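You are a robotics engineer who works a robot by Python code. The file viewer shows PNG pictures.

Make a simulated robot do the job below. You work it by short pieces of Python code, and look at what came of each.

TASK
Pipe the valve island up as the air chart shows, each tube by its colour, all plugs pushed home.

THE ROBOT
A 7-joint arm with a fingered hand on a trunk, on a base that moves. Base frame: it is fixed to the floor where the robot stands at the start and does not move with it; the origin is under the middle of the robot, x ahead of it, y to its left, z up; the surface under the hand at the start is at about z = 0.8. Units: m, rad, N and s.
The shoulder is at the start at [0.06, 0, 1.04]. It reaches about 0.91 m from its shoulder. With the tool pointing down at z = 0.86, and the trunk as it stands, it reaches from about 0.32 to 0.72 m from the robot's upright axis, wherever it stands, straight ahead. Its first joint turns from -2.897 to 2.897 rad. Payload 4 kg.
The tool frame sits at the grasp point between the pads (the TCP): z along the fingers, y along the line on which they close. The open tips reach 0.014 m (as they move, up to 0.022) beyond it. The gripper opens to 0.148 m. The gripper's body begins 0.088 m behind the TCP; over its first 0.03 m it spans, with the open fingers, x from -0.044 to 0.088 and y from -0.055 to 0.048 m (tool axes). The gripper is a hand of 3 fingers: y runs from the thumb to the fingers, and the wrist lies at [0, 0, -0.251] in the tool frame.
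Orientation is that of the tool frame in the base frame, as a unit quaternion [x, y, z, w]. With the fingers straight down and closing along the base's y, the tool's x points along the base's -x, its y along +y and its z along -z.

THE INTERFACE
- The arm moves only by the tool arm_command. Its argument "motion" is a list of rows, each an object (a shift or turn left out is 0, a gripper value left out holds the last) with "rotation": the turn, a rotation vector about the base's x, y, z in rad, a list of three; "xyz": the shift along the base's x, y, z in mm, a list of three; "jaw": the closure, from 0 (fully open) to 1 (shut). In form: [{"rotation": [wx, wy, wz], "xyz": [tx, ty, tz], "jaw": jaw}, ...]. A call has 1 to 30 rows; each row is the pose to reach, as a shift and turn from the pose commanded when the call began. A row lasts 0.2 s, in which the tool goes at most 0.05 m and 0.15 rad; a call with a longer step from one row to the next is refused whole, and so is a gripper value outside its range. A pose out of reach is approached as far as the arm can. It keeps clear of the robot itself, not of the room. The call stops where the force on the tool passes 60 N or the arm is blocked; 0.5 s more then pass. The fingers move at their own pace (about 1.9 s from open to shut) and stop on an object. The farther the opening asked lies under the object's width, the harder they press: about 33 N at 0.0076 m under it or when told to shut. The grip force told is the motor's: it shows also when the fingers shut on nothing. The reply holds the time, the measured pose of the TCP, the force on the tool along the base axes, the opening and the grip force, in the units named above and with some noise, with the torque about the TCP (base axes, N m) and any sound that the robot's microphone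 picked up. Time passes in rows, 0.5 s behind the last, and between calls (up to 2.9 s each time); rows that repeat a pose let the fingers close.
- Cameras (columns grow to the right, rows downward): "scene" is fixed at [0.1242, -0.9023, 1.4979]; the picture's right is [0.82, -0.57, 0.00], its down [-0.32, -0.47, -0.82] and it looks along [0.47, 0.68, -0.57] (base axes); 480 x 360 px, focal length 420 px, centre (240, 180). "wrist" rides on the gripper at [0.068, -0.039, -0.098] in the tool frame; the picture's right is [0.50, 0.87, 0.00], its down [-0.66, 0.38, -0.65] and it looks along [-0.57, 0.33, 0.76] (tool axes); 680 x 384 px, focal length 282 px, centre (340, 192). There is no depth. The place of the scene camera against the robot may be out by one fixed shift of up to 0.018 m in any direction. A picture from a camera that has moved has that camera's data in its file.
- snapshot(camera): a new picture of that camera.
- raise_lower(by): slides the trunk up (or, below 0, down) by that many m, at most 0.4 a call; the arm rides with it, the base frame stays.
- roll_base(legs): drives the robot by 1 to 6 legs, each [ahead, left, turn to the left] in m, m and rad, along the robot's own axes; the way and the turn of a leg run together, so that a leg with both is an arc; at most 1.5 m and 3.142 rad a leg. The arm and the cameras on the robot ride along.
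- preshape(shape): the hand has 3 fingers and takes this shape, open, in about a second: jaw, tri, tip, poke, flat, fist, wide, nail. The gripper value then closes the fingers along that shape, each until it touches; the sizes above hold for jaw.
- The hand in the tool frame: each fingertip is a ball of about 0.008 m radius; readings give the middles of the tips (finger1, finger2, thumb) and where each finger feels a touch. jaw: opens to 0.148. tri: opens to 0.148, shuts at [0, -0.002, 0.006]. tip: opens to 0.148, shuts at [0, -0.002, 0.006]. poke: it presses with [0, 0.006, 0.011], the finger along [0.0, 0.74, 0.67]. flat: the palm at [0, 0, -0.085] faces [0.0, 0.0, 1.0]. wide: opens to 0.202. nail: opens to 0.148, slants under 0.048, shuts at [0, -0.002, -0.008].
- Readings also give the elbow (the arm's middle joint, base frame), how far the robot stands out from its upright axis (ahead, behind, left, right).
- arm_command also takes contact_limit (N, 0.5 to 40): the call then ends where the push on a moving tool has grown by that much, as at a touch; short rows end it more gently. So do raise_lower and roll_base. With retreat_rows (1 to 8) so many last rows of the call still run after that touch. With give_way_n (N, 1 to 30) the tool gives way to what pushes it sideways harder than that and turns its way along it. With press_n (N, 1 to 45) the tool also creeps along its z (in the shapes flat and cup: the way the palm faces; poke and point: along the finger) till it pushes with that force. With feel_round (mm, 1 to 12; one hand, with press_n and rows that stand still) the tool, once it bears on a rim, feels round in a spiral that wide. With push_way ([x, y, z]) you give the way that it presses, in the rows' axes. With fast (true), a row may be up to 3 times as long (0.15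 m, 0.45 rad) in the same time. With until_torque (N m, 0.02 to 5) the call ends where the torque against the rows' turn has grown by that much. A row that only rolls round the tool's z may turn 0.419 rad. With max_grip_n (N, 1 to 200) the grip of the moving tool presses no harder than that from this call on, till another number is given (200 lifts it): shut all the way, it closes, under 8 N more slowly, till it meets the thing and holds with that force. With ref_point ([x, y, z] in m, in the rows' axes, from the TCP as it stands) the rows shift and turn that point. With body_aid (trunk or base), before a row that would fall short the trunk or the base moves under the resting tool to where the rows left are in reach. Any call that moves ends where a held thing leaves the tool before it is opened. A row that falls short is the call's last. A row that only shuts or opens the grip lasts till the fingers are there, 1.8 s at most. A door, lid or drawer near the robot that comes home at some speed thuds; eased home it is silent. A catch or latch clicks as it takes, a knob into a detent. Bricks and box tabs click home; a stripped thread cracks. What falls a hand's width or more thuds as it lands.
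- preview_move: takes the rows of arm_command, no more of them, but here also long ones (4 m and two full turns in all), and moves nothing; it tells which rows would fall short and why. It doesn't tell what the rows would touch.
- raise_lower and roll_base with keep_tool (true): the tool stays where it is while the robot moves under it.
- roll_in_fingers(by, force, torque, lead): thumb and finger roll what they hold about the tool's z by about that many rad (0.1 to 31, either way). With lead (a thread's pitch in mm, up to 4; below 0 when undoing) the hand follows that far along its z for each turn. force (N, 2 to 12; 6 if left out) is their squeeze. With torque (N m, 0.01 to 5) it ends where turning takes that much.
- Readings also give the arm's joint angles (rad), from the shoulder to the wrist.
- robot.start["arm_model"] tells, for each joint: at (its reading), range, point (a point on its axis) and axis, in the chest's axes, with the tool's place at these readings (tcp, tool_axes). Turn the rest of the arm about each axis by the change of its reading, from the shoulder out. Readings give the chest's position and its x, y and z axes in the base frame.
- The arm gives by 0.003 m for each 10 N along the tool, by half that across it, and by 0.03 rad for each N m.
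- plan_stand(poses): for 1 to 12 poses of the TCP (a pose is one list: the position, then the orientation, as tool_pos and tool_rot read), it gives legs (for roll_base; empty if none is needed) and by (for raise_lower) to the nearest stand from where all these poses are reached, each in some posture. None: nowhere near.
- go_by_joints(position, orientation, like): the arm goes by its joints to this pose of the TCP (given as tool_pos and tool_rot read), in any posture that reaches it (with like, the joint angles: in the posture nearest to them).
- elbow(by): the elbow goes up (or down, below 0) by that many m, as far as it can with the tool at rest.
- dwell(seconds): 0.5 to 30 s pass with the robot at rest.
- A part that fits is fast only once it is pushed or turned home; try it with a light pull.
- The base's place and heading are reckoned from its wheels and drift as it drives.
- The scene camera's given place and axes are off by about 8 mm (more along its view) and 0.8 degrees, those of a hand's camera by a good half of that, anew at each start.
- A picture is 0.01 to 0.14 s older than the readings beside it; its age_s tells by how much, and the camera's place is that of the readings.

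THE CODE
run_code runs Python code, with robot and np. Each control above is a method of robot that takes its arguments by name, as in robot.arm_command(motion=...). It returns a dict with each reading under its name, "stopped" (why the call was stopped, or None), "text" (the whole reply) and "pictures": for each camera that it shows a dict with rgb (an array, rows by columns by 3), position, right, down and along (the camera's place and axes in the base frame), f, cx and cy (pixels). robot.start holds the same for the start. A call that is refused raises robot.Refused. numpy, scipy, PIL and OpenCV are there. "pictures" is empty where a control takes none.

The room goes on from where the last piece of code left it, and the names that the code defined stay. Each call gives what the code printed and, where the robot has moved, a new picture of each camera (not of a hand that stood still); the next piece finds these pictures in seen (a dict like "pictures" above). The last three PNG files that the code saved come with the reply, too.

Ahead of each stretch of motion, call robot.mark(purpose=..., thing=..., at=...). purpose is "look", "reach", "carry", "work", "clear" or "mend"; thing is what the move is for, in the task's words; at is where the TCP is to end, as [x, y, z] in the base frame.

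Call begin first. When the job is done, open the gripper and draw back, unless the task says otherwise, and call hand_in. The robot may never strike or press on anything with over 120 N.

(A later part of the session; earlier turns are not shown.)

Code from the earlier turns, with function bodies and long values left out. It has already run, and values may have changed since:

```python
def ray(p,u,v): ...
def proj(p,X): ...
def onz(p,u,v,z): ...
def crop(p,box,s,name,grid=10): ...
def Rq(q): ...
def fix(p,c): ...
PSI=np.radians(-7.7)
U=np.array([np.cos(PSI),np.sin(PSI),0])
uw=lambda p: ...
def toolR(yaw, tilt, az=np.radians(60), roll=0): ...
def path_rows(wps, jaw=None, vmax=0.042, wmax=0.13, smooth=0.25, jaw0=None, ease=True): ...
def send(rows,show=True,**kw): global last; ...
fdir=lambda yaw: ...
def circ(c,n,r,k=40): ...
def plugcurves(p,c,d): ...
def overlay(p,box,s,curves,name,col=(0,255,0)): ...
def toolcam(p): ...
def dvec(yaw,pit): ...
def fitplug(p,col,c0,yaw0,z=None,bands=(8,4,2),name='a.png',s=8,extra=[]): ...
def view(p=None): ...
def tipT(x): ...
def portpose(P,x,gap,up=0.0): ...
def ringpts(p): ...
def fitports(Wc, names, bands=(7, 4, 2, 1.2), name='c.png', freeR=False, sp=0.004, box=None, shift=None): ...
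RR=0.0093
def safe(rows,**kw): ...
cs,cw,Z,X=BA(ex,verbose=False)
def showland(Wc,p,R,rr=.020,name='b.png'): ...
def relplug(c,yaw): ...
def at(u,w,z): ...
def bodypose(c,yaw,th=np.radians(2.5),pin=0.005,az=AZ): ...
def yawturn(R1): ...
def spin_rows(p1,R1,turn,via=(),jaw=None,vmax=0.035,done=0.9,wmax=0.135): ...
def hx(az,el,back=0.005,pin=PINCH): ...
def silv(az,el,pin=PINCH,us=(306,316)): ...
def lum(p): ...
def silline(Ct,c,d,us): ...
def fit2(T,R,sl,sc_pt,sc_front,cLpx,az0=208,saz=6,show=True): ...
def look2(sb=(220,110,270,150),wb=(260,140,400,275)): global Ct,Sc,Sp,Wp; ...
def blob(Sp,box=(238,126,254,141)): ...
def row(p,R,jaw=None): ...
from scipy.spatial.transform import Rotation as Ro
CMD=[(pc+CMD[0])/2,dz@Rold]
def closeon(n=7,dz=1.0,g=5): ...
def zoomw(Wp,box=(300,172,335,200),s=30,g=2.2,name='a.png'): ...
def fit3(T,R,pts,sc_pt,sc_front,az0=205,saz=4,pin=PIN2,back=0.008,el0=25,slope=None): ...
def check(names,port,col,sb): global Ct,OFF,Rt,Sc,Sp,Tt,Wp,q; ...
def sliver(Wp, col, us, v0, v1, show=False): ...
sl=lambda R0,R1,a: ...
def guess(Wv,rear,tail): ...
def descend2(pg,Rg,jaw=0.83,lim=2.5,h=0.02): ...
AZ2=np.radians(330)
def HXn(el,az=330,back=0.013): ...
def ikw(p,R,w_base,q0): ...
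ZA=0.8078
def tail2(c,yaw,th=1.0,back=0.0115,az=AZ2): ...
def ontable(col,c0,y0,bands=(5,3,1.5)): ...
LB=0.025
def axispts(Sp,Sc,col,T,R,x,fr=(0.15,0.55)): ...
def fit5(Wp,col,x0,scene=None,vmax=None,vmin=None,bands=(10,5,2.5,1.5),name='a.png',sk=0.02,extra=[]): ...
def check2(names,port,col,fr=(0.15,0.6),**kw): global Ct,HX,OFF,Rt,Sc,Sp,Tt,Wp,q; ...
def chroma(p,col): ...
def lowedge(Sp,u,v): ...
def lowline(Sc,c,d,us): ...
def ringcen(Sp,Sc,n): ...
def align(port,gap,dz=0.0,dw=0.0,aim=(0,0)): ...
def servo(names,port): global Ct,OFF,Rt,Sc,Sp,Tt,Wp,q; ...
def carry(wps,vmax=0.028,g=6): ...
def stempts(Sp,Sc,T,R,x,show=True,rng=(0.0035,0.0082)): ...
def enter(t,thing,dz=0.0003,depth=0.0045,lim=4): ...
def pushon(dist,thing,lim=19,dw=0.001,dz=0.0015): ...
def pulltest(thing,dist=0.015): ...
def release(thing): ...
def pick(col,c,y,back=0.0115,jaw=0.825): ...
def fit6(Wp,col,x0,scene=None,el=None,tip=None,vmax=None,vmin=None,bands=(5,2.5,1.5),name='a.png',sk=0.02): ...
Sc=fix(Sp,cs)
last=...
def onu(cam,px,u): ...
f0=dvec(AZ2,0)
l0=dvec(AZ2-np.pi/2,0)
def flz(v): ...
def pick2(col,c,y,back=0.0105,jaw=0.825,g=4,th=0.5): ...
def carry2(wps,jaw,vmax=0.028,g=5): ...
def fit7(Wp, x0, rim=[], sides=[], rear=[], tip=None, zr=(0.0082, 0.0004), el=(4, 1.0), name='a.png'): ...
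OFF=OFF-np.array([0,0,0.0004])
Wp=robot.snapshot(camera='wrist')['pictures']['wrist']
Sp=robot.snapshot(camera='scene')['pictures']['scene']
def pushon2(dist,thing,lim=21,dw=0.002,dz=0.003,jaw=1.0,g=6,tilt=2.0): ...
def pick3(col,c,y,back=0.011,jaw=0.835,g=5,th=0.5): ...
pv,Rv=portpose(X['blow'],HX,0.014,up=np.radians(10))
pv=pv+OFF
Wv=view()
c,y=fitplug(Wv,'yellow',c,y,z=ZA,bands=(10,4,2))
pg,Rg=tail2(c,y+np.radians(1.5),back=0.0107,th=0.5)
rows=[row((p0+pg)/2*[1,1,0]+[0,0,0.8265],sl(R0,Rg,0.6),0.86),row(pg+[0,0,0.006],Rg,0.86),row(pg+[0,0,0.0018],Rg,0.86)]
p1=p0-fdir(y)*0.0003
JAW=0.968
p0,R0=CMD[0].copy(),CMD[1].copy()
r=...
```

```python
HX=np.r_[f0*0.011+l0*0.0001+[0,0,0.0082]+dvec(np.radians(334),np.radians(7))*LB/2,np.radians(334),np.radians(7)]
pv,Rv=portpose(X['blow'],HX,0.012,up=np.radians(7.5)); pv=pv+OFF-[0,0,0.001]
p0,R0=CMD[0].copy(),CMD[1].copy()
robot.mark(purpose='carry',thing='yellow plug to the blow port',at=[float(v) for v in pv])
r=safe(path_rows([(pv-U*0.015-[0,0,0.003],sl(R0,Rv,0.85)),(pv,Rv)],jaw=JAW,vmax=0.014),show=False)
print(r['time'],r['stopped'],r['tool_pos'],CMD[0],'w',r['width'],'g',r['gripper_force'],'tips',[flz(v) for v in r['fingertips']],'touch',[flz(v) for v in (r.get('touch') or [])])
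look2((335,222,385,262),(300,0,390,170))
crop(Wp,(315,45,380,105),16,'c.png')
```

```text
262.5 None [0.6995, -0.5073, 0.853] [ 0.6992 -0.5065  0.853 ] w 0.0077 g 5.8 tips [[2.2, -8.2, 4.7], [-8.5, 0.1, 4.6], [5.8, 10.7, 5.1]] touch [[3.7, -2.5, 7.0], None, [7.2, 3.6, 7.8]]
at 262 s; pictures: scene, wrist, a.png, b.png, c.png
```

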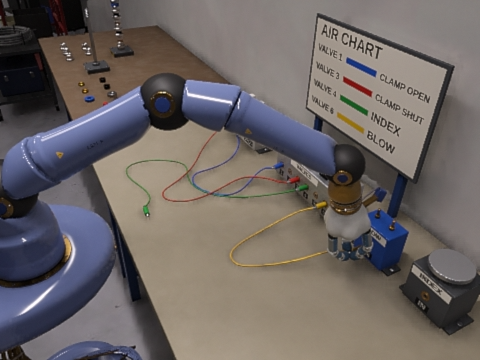

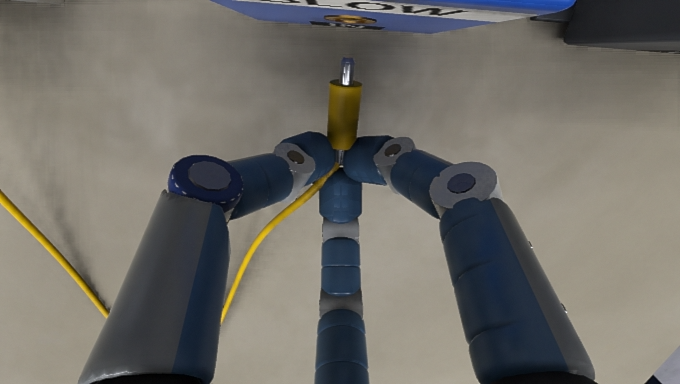

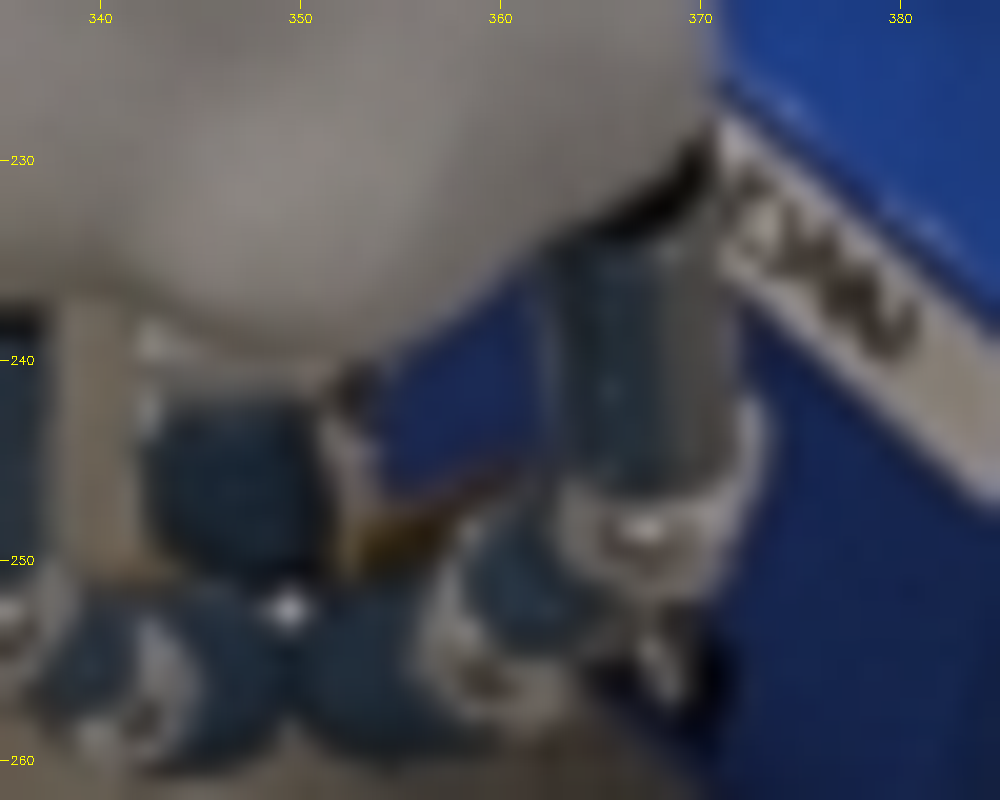

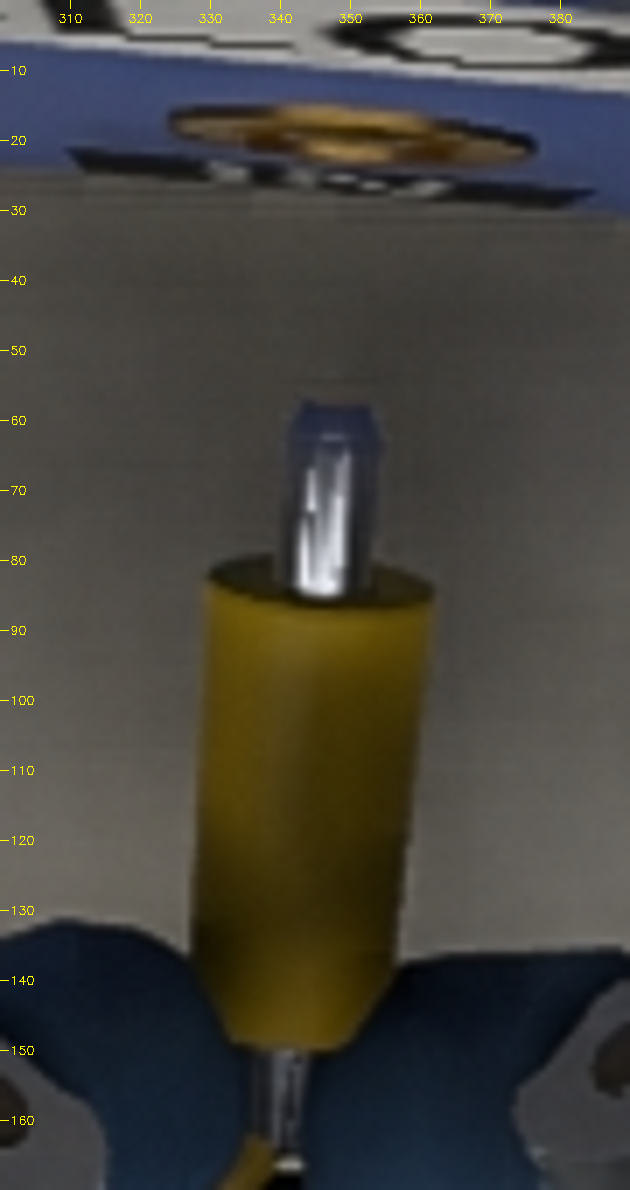

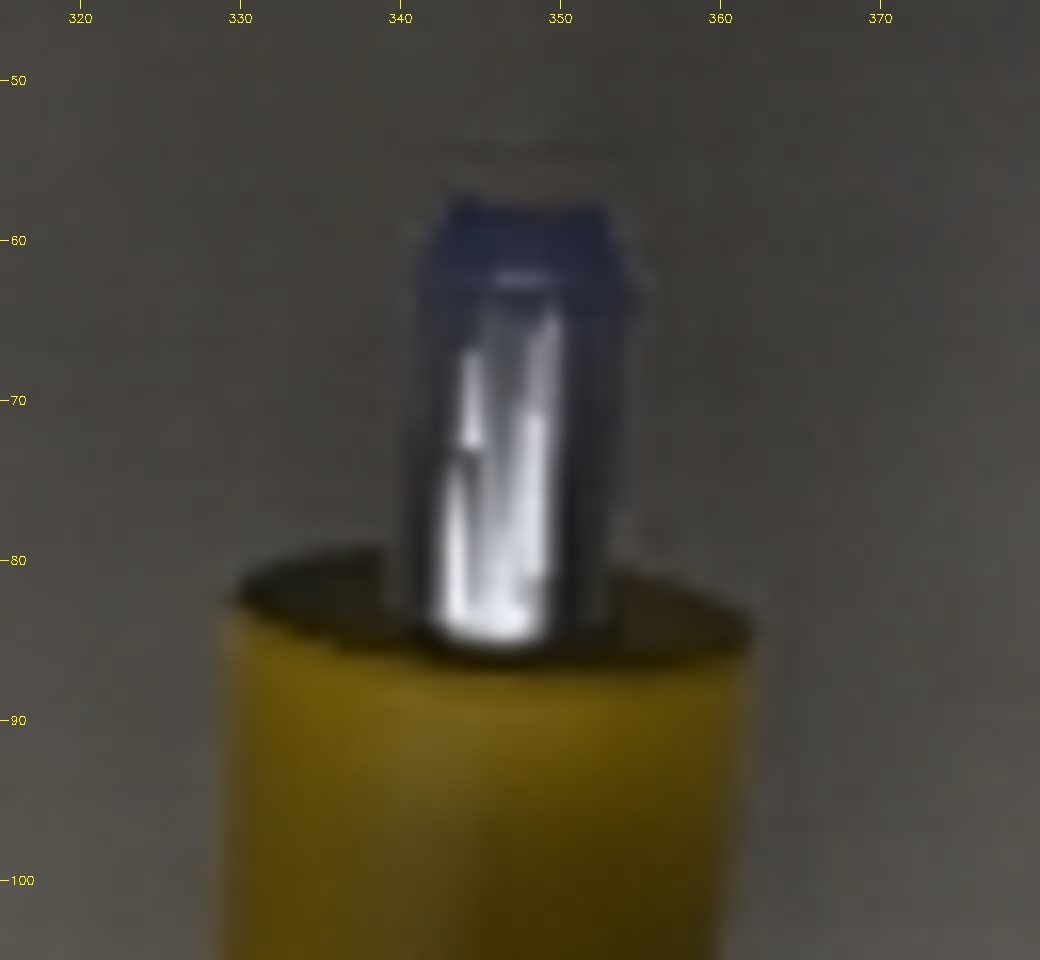

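```python
HX=fit7(Wp,HX,rim=[(329.3,82.3),(362.3,84.7),(337,85.6),(346,86.9),(355,86.8),(338,79.2),(356,81)],sides=[(328.9,100),(328,120),(327.3,135),(360.4,100),(358.2,120),(356.8,135)],rear=[(341,150),(334,149.3),(348,149.8)],tip=np.array([348,55.7]),zr=(0.0085,0.0004),el=(7.5,1))
W=view(Wp); W['position']=W['position']-OFF+[0,0,0.002]
q,Tt,Rt=fitports(W,['blow']); print('OFF',np.round(uw(CMD[0]-Tt)*1000,1))
print('tip-port',np.round(uw(Tt+Rt@tipT(HX)-X['blow'])*1000,1),uw(Rt@dvec(HX[3],HX[4])))
Rk=Rq(last['tool_rot']); print('by the joints: tip z',(CMD[0]+Rk@tipT(HX))[2])
a=proj(q,circ(X['blow']-U*0.0004,U,RR,90)); print(a[np.argmin(a[:,0])],a[np.argmax(a[:,0])])
overlay(fix(Sp,cs),(340,232,380,262),26,plugcurves(Sc,Tt+Rt@HX[:3],Rt@dvec(HX[3],HX[4]))+[circ(X['blow'],U,RR)],'b.png')
```

```text
rear [10.7, 0.1, 8.3] tip [44.3, -2.0, 13.1] az,el [333.6   8. ] k 1.031 cost 4.8
cam shift uwz [ 0.4  0.5 -0.4] turn [ 0.01  0.02 -0.01] R 9.3 sd [0.6 1.4 4. ] n {'blow': 68} cost 8.6
OFF [-0.1  3.7  0.9]
tip-port [-11.4   0.6  -0.2] [0.9932 0.0093 0.1159]
by the joints: tip z 0.8516092864420439
[325.7628  22.4558] [378.1147  26.6423]
at 262 s; pictures: a.png, c.png, b.png
```

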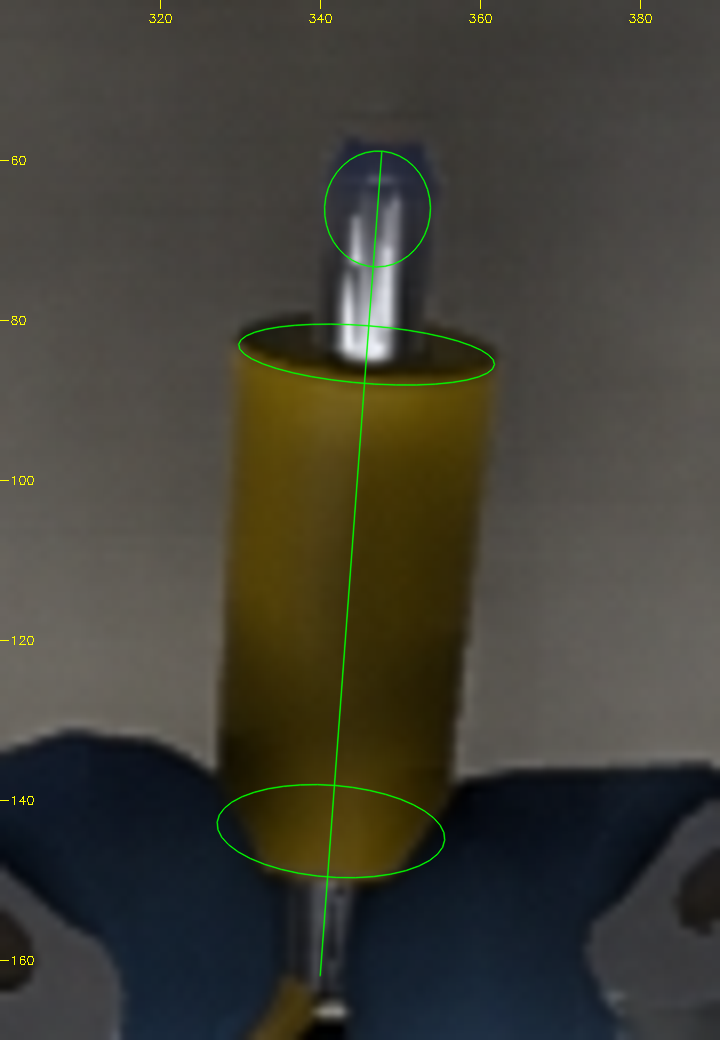

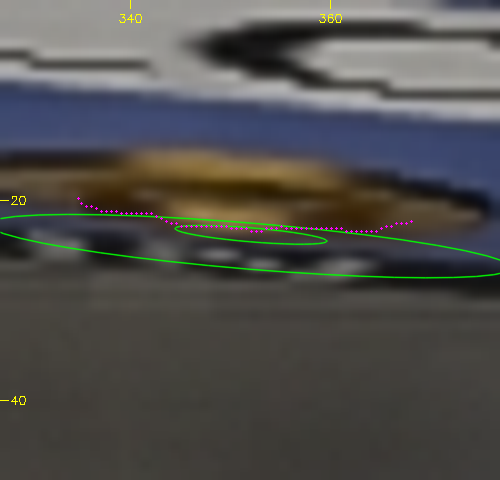

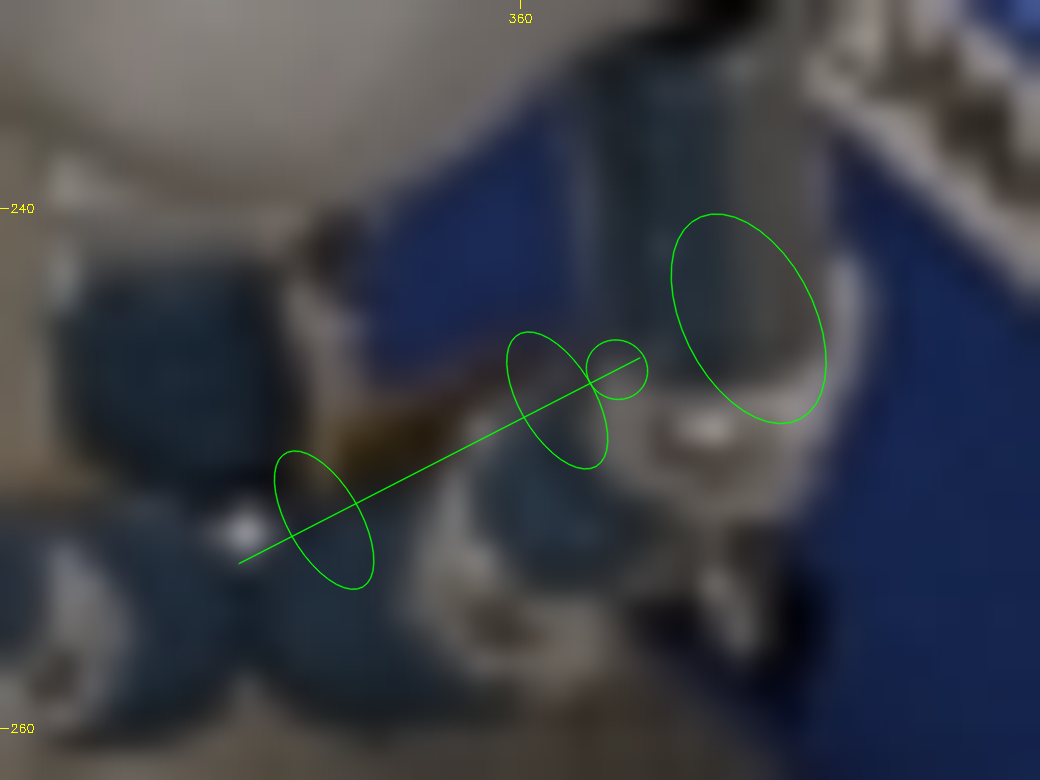

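```python
def byring(port,px,tz):
    # the hand's place from the ray through the ring's centre, with the tip's height over the port given
    global Tt,Rt,OFF
    Ct=toolcam(Wp); Rt=CMD[1].copy(); o_,e_=ray(Ct,*px); e_=Rt@e_; o_=Rt@o_; tp=Rt@tipT(HX)
    P=o_+e_*((tp[2]-tz)-o_[2])/e_[2]+U*0.0004
    Tt=X[port]-P; OFF=CMD[0]-Tt
    a=proj(Ct,(circ(X[port]-U*0.0004,U,RR,120)-Tt)@Rt); l,r_=a[np.argmin(a[:,0])],a[np.argmax(a[:,0])]
    print('tip-port',np.round(uw(tp-P)*1000,1),'dir',np.round(uw(Rt@dvec(HX[3],HX[4])),3),'OFF',np.round(uw(OFF)*1000,1),'ring ends',np.round(l,1),np.round(r_,1),'width',round(np.linalg.norm(r_-l),1))
    overlay(Ct,(305,0,395,100),11,plugcurves(Ct,HX[:3],dvec(HX[3],HX[4]))+[(circ(X[port]-U*0.0004,U,RR,120)-Tt)@Rt,(np.array([X[port],X[port]-U*0.04])-Tt)@Rt],'a.png')
print(np.degrees(Ro.from_matrix(Rq(last['tool_rot'])@CMD[1].T).as_rotvec()))
byring('blow',(350.4,19.2),0.0006)
```

```text
[-0.0772 -0.146   0.1836]
tip-port [-13.2  -0.1   0.6] dir [0.994 0.006 0.114] OFF [1.6 4.2 0.1] ring ends [324.2  16.9] [376.6  21.1] width 52.6
at 262 s; pictures: a.png
```

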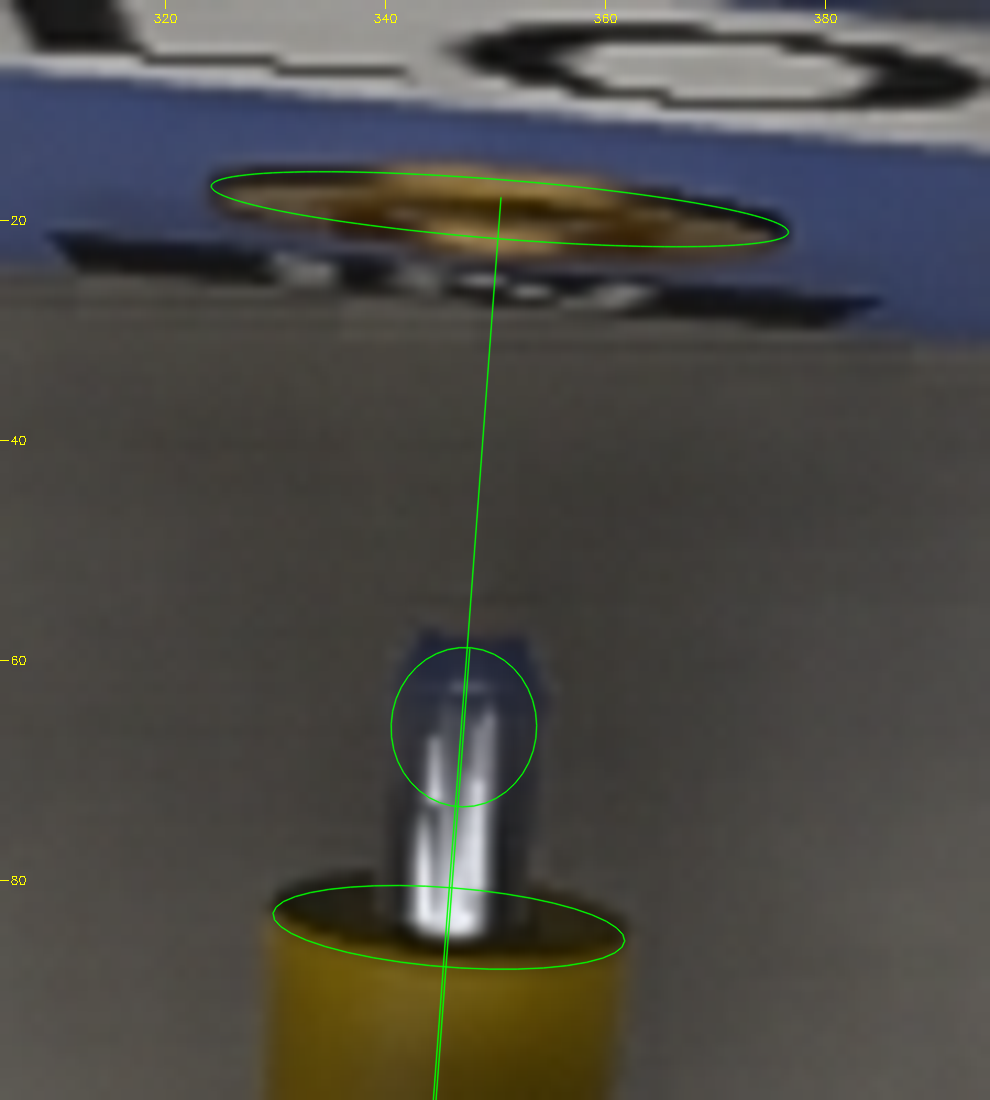

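```python
pa,R1=align('blow',0.004,dz=0.0003,aim=(0,4))
p1=pa+U*0.0075
robot.mark(purpose='work',thing='push yellow plug into the blow port',at=[float(v) for v in p1])
rows=path_rows([(pa,R1)],vmax=0.004,ease=False)
rows+=[row(pa+U*s,R1) for s in (0.0025,0.005,0.0075)]
r=safe(rows,contact_limit=4,show=False); print(r['time'],r['stopped'],r['gripper_force'],np.round(uw(np.array(r['ft_force'])),1),r['tool_pos'],CMD[0],[flz(v) for v in (r.get('touch') or [])])
Wp=robot.snapshot(camera='wrist')['pictures']['wrist']; Sp=robot.snapshot(camera='scene')['pictures']['scene']
crop(Wp,(285,25,395,205),6,'b.png'); crop(Sp,(345,230,385,262),25,'c.png')
```

```text
264.4 stopped in row 6: the force on the tool changed by as much as was asked; the commanded pose now lies on the row's line, as far along as the tool got 5.4 [-1.9  0.  -0.8] [0.7125, -0.5077, 0.8558] [ 0.7125 -0.5077  0.8558] [[2.8, -1.9, 8.3], None, [5.3, 3.6, 8.5]]
at 264 s; pictures: scene, wrist, b.png, c.png
```

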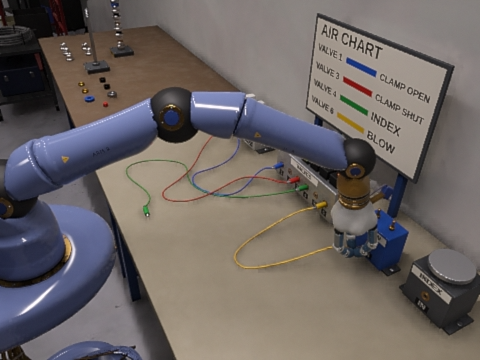

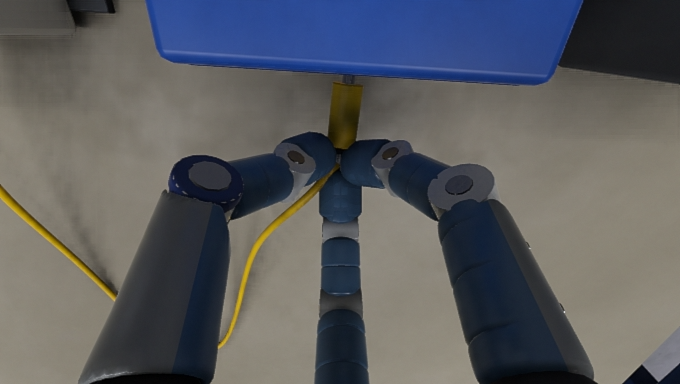

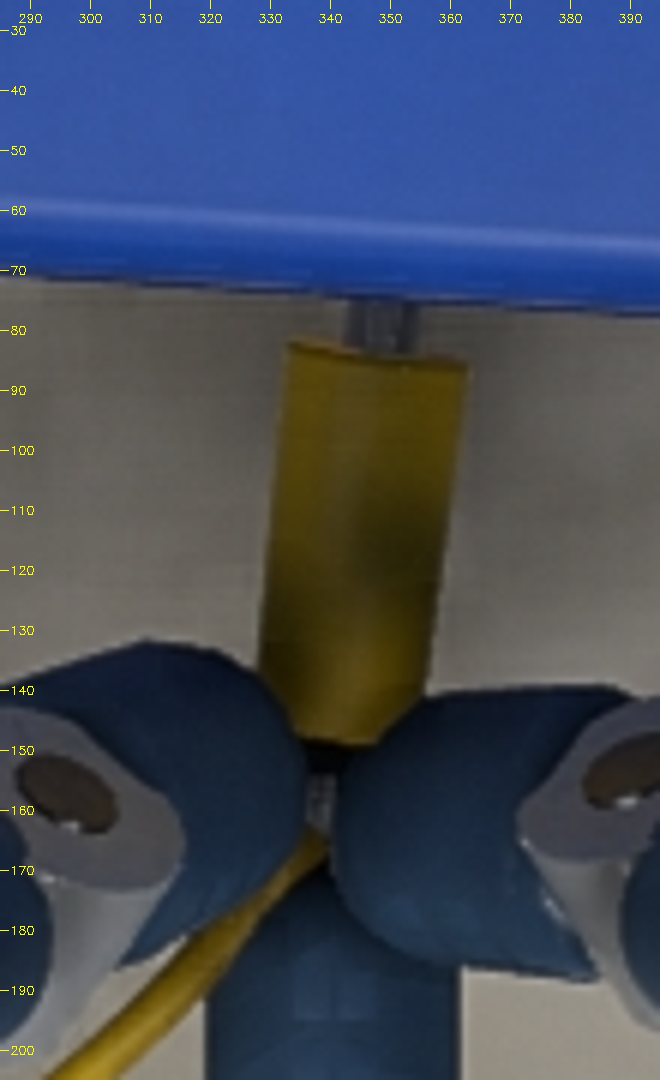

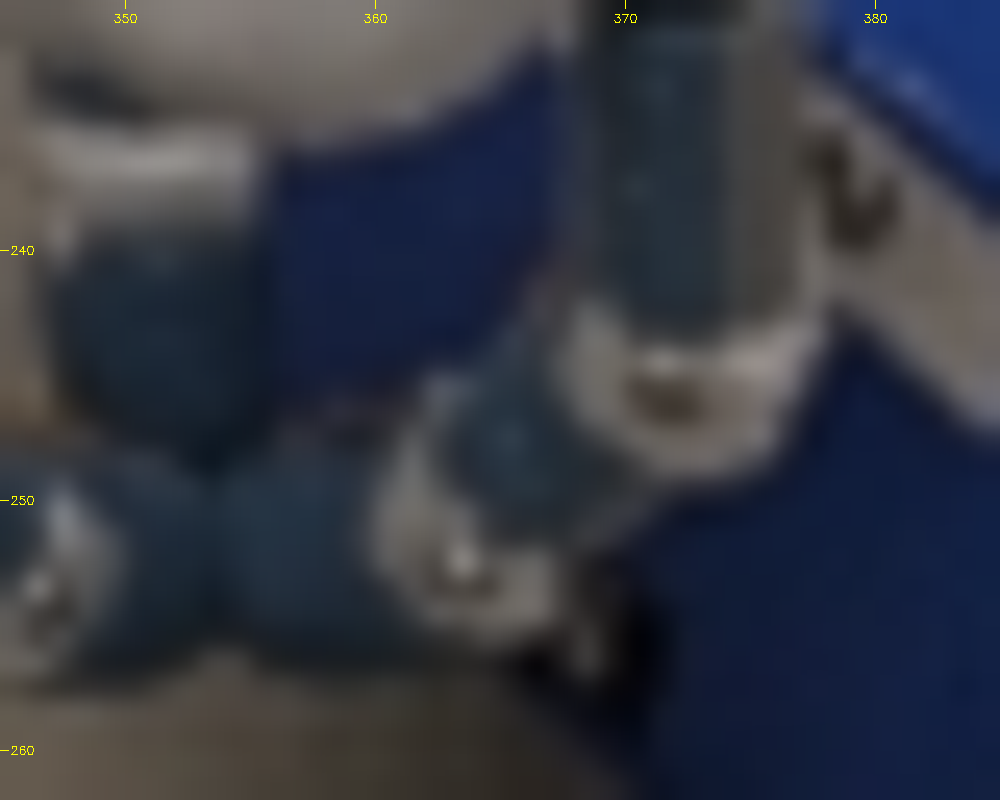

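```python
HX=fit7(Wp,HX,rim=[(332.6,82.2),(363.4,85.6),(340,83.6),(356,85.4)],sides=[(331.2,100),(329.3,120),(328.2,135),(361.7,100),(358.8,120),(356.7,135)],rear=[(341,149.2),(335,148.5),(347,149)],zr=(0.0087,0.0005),el=(18,2))
Rt=CMD[1].copy(); Tt=CMD[0]-OFF
print('tip-port',np.round(uw(Tt+Rt@tipT(HX)-X['blow'])*1000,1),np.round(uw(Rt@dvec(HX[3],HX[4])),3))
p0,R0=CMD[0].copy(),CMD[1].copy()
HX[:3]+=f0*0.0008
p1,R1=align('blow',0.007,dz=0.0005,aim=(0,4))
robot.mark(purpose='mend',thing='re-align yellow plug at the blow port',at=[float(v) for v in p1])
r=safe([row(p0-U*0.004,R0),row((p0+p1)/2-U*0.003,sl(R0,R1,0.5)),row(p1,R1)],show=False); print(r['time'],r['stopped'],r['gripper_force'],r['width'],r['tool_pos'],CMD[0],[flz(v) for v in (r.get('touch') or [])])
look2((345,230,385,262),(300,0,390,170)); crop(Sp,(352,234,378,256),40,'a.png')
crop(Wp,(315,5,385,105),10,'c.png')
```

```text
rear [9.8, 0.1, 8.6] tip [42.0, -3.4, 19.0] az,el [336.1  17.9] k 1.022 cost 5.1
tip-port [-0.8 -1.1 -5.1] [ 0.994 -0.039 -0.105]
265.5 None 3.0 0.007 [0.7036, -0.5082, 0.8533] [ 0.7045 -0.5074  0.853 ] [[0.2, -0.3, 8.5], None, None]
at 266 s; pictures: scene, wrist, b.png, a.png, c.png
```

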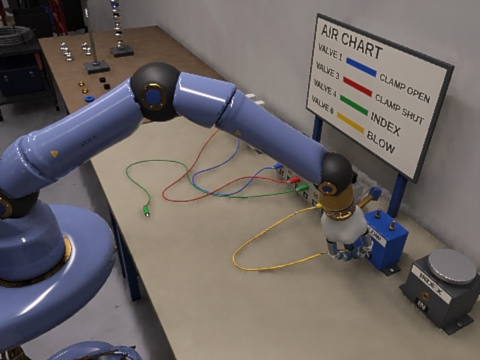

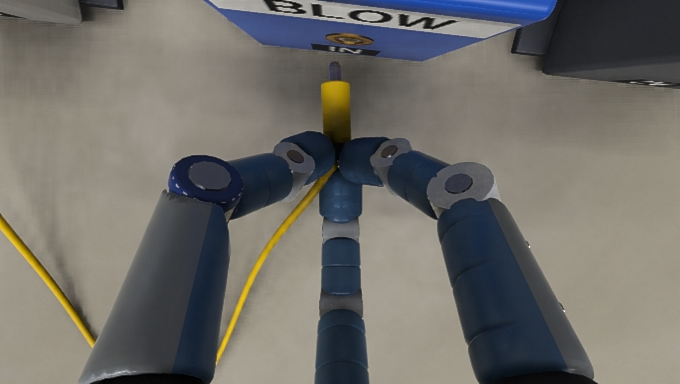

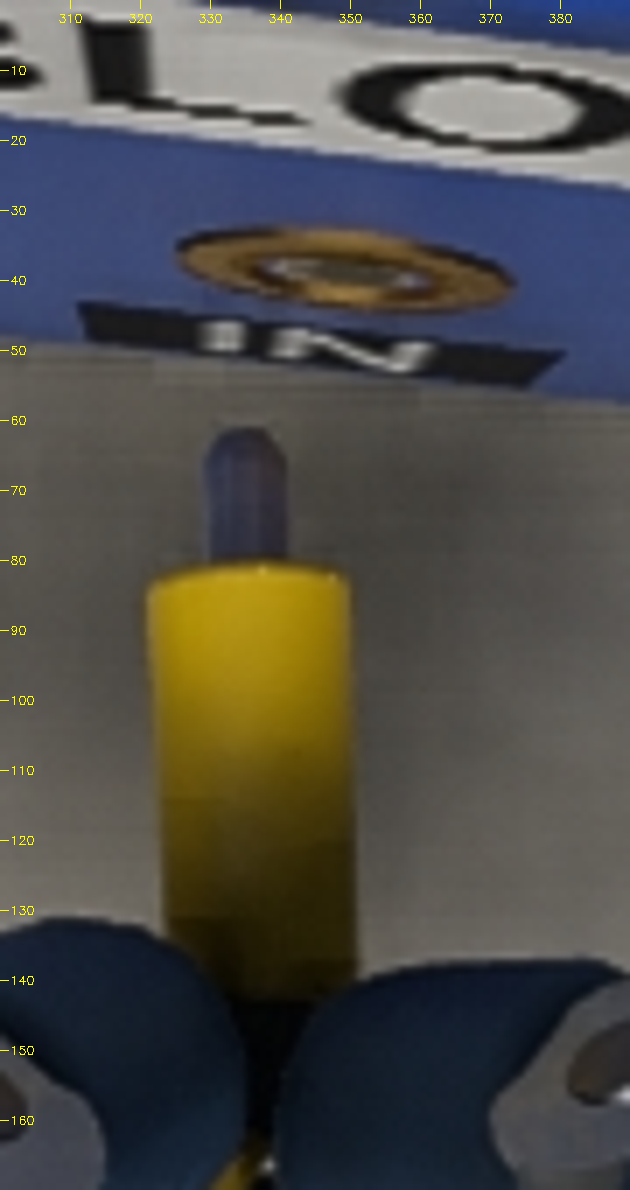

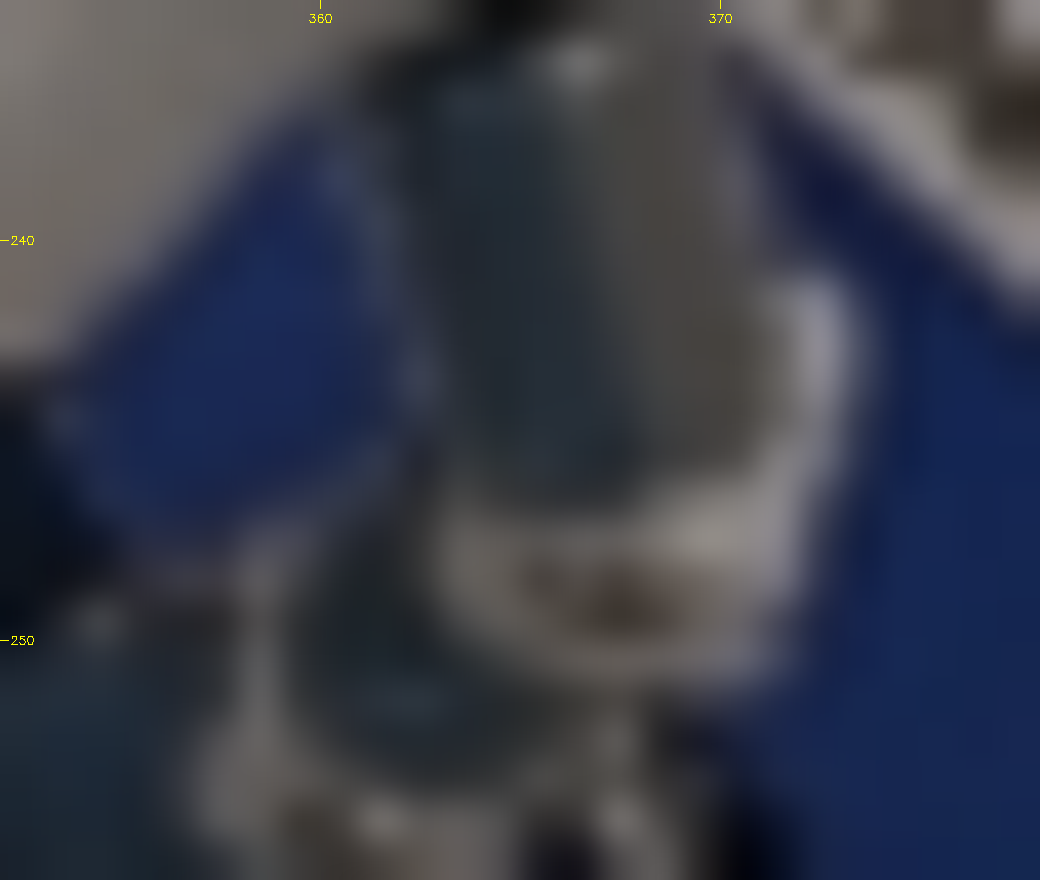

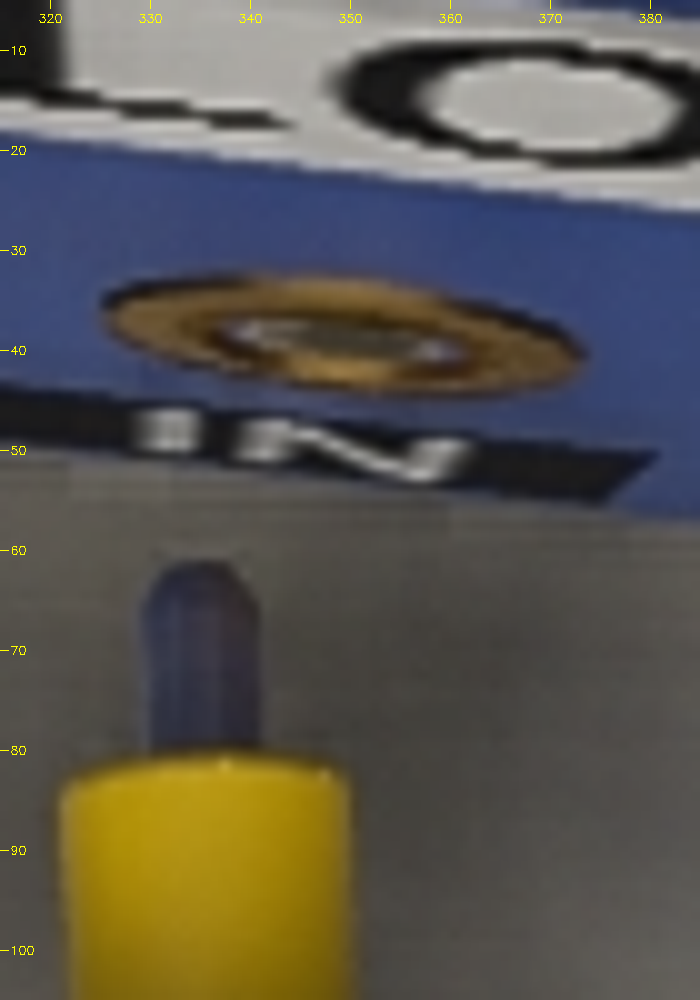

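```python
print([flz(v) for v in last['fingertips']])
Wblow=(Wp,CMD[0].copy(),CMD[1].copy(),last['tool_pos'])
p0,R0=CMD[0].copy(),CMD[1].copy(); print(np.round(uw(p0),4))
R1=toolR(PSI,np.radians(0.5),AZ2)
p1=at(0.722,uw(p0)[1],0.8195)
robot.mark(purpose='mend',thing='lay the loose yellow plug down',at=[float(v) for v in p1])
r=safe(path_rows([(at(0.744,uw(p0)[1],0.834),sl(R0,R1,0.6)),(p1,R1)],vmax=0.012),contact_limit=3,show=False)
print(r['time'],r['stopped'],r['ft_force'],r['tool_pos'],r['width'],r['gripper_force'],r.get('touch'))
p0,R0=CMD[0].copy(),CMD[1].copy()
r=safe([row(p0+[0,0,0.001],R0,0.88),row(p0+[0,0,0.002],R0,0.85)],show=False); print(r['time'],r['stopped'],r['tool_pos'],r['width'])
Wv=view(); c=onz(Wv,341,115,ZA); c,y=fitplug(Wv,'yellow',c,PSI,z=ZA,bands=(14,6,2)); showland(Wv,*tail2(c,y,back=0.011))
print(np.round(uw(c),4))
```

```text
[[3.4, -6.0, 5.8], [-7.6, 0.4, 4.4], [5.5, 10.8, 5.8]]
[ 0.7662 -0.4084  0.853 ]
268.2 None [-0.9, -0.5, 0.9] [0.6621, -0.5021, 0.8187] 0.007 2.4 [[0.004, 0.0002, 0.0075], None, [0.0048, -0.0074, 0.0097]]
269.1 None [0.6603, -0.5017, 0.8209] 0.0234
plug [ 0.6843 -0.505   0.8078] yaw -16.7 n 260 rms 0.44
[ 0.7458 -0.4088  0.8078]
at 269 s; pictures: scene, wrist, a.png, b.png
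```

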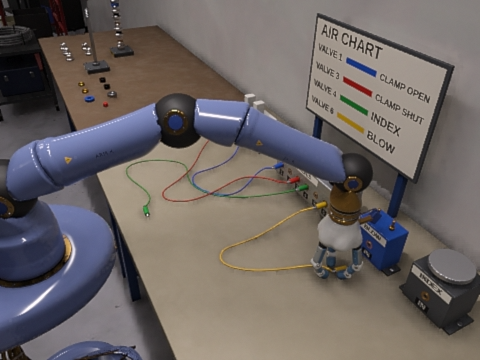

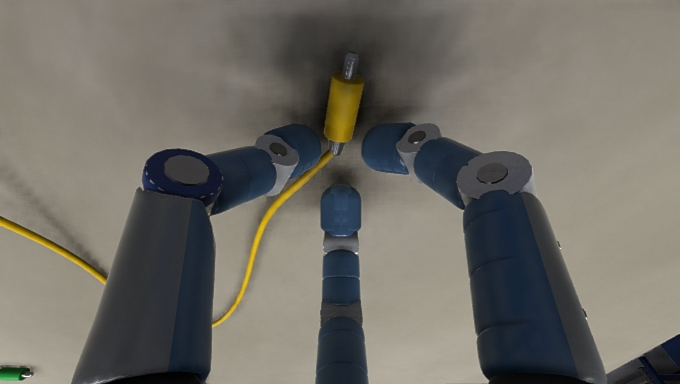

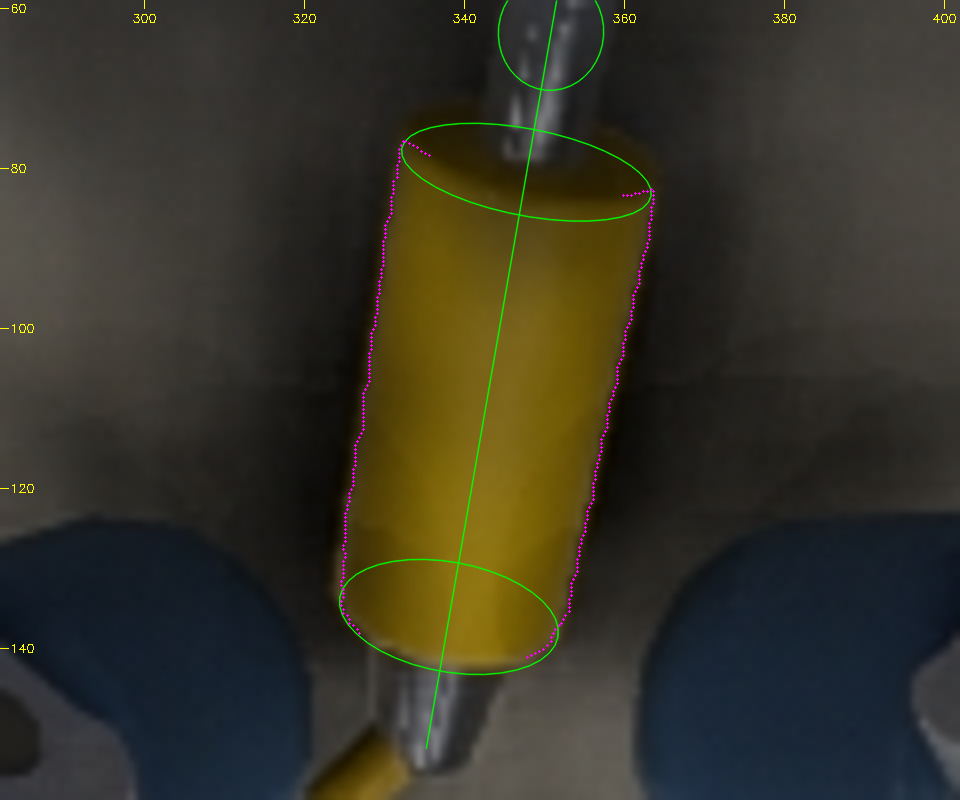

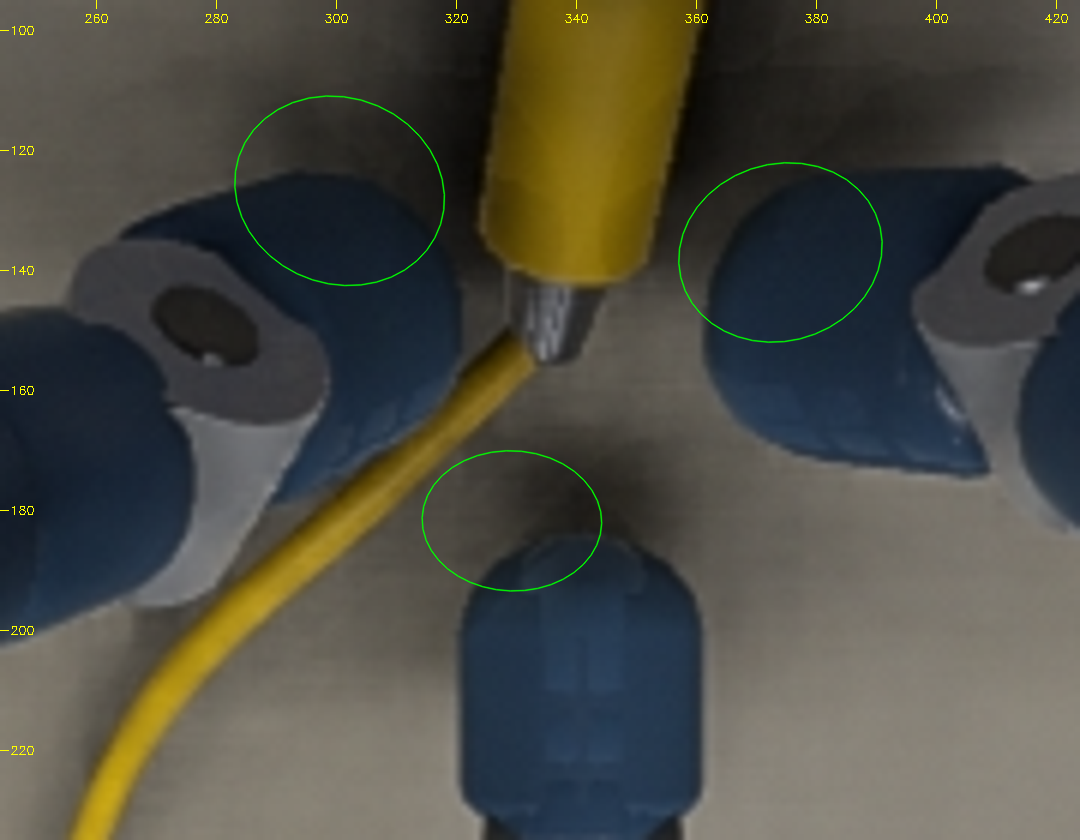

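```python
pg,Rg=tail2(c,y,back=0.0102,th=0.5); lf=np.array([-np.sin(y),np.cos(y),0]); pg=pg+lf*0.0014
robot.mark(purpose='mend',thing='regrip the yellow plug',at=[float(v) for v in pg])
p0,R0=CMD[0].copy(),CMD[1].copy()
rows=[row(pg+[0,0,0.005],sl(R0,Rg,0.7),0.85),row(pg+[0,0,0.0022],Rg,0.855)]
r=safe(rows,show=False); print(r['time'],r['stopped'],r['tool_pos'],CMD[0],r['ft_force'],'w',r['width'],'g',r['gripper_force'],'tips',[flz(v) for v in r['fingertips']],'touch',[flz(v) for v in (r.get('touch') or [])])
crop(view(),(270,30,420,220),6,'b.png')
```

```text
269.9 None [0.6634, -0.4976, 0.8164] [ 0.6629 -0.4971  0.8175] [0.1, 0.3, 0.9] w 0.0227 g 0.2 tips [[8.5, -16.2, 5.8], [-18.7, -0.3, 4.5], [8.8, 15.8, 6.3]] touch []
at 270 s; pictures: scene, wrist, b.png
```

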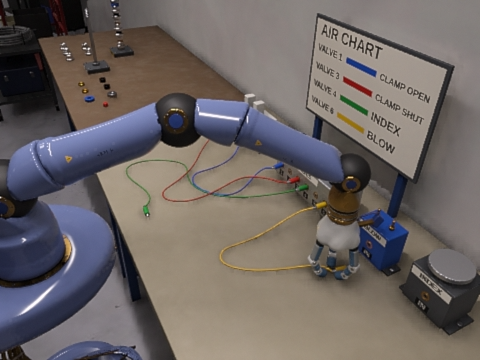

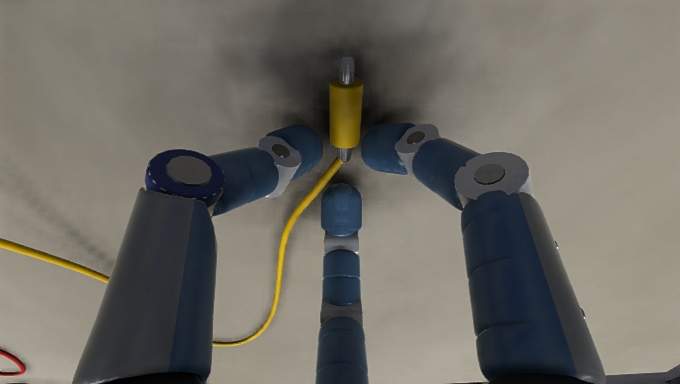

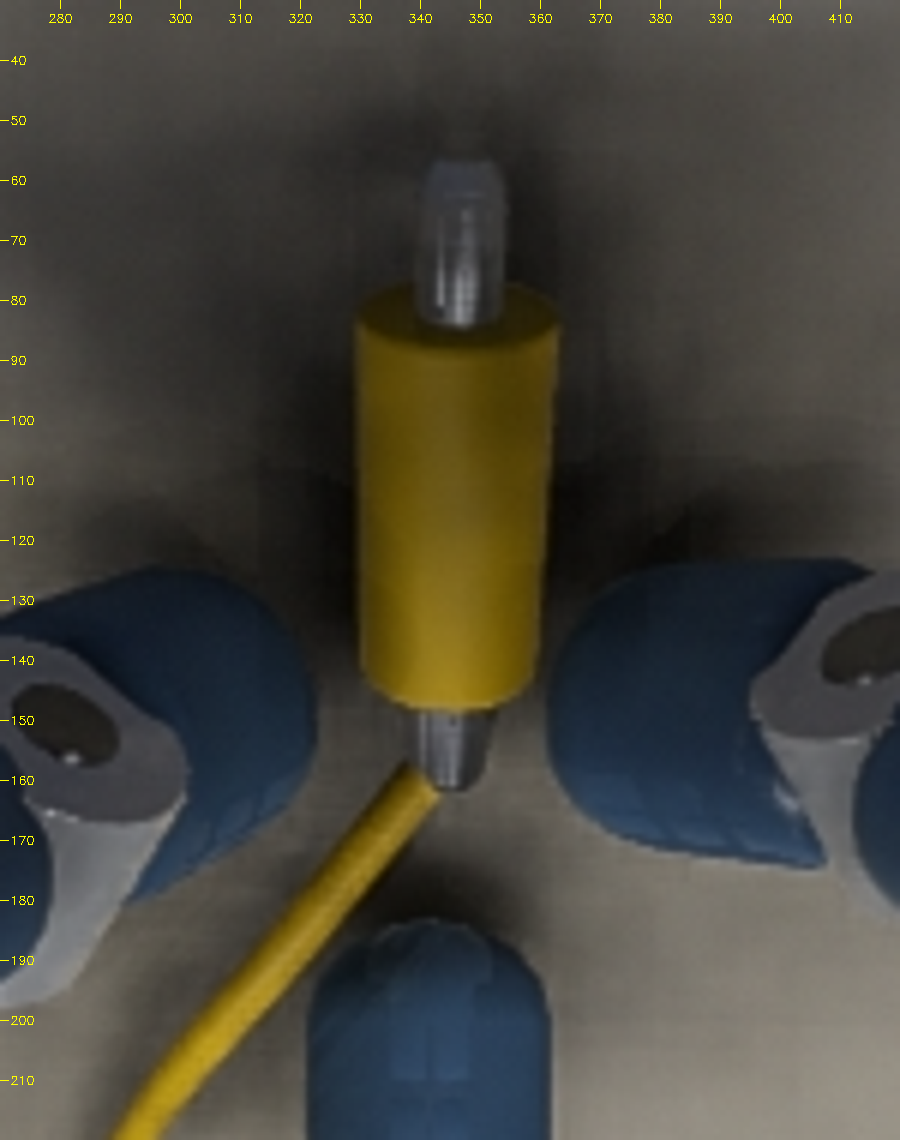

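```python
p0,R0=CMD[0].copy(),CMD[1].copy(); p1=p0+fdir(y)*0.0006-lf*0.0002; p1[2]=0.8143
JAW=0.97
r=send([row(p1,R0,0.9)]+[row(p1,R0,JAW)]*3,max_grip_n=5.5,show=False)
print(r['time'],r['stopped'],r['tool_pos'],'w',r['width'],'g',r['gripper_force'],'Fz',r.get('mean force'),'tips',[flz(v) for v in r['fingertips']],'touch',[flz(v) for v in (r.get('touch') or [])])
crop(view(),(270,30,420,220),6,'b.png')
```

```text
271.4 None [0.6639, -0.4988, 0.8149] w 0.0079 g 4.2 Fz [0.13, -0.06, 1.95] tips [[4.4, -10.6, 5.6], [-10.0, -0.5, 5.5], [5.9, 9.4, 5.9]] touch [[6.0, -4.5, 8.0], None, [5.7, 7.9, 11.5]]
at 271 s; pictures: scene, wrist, b.png
```

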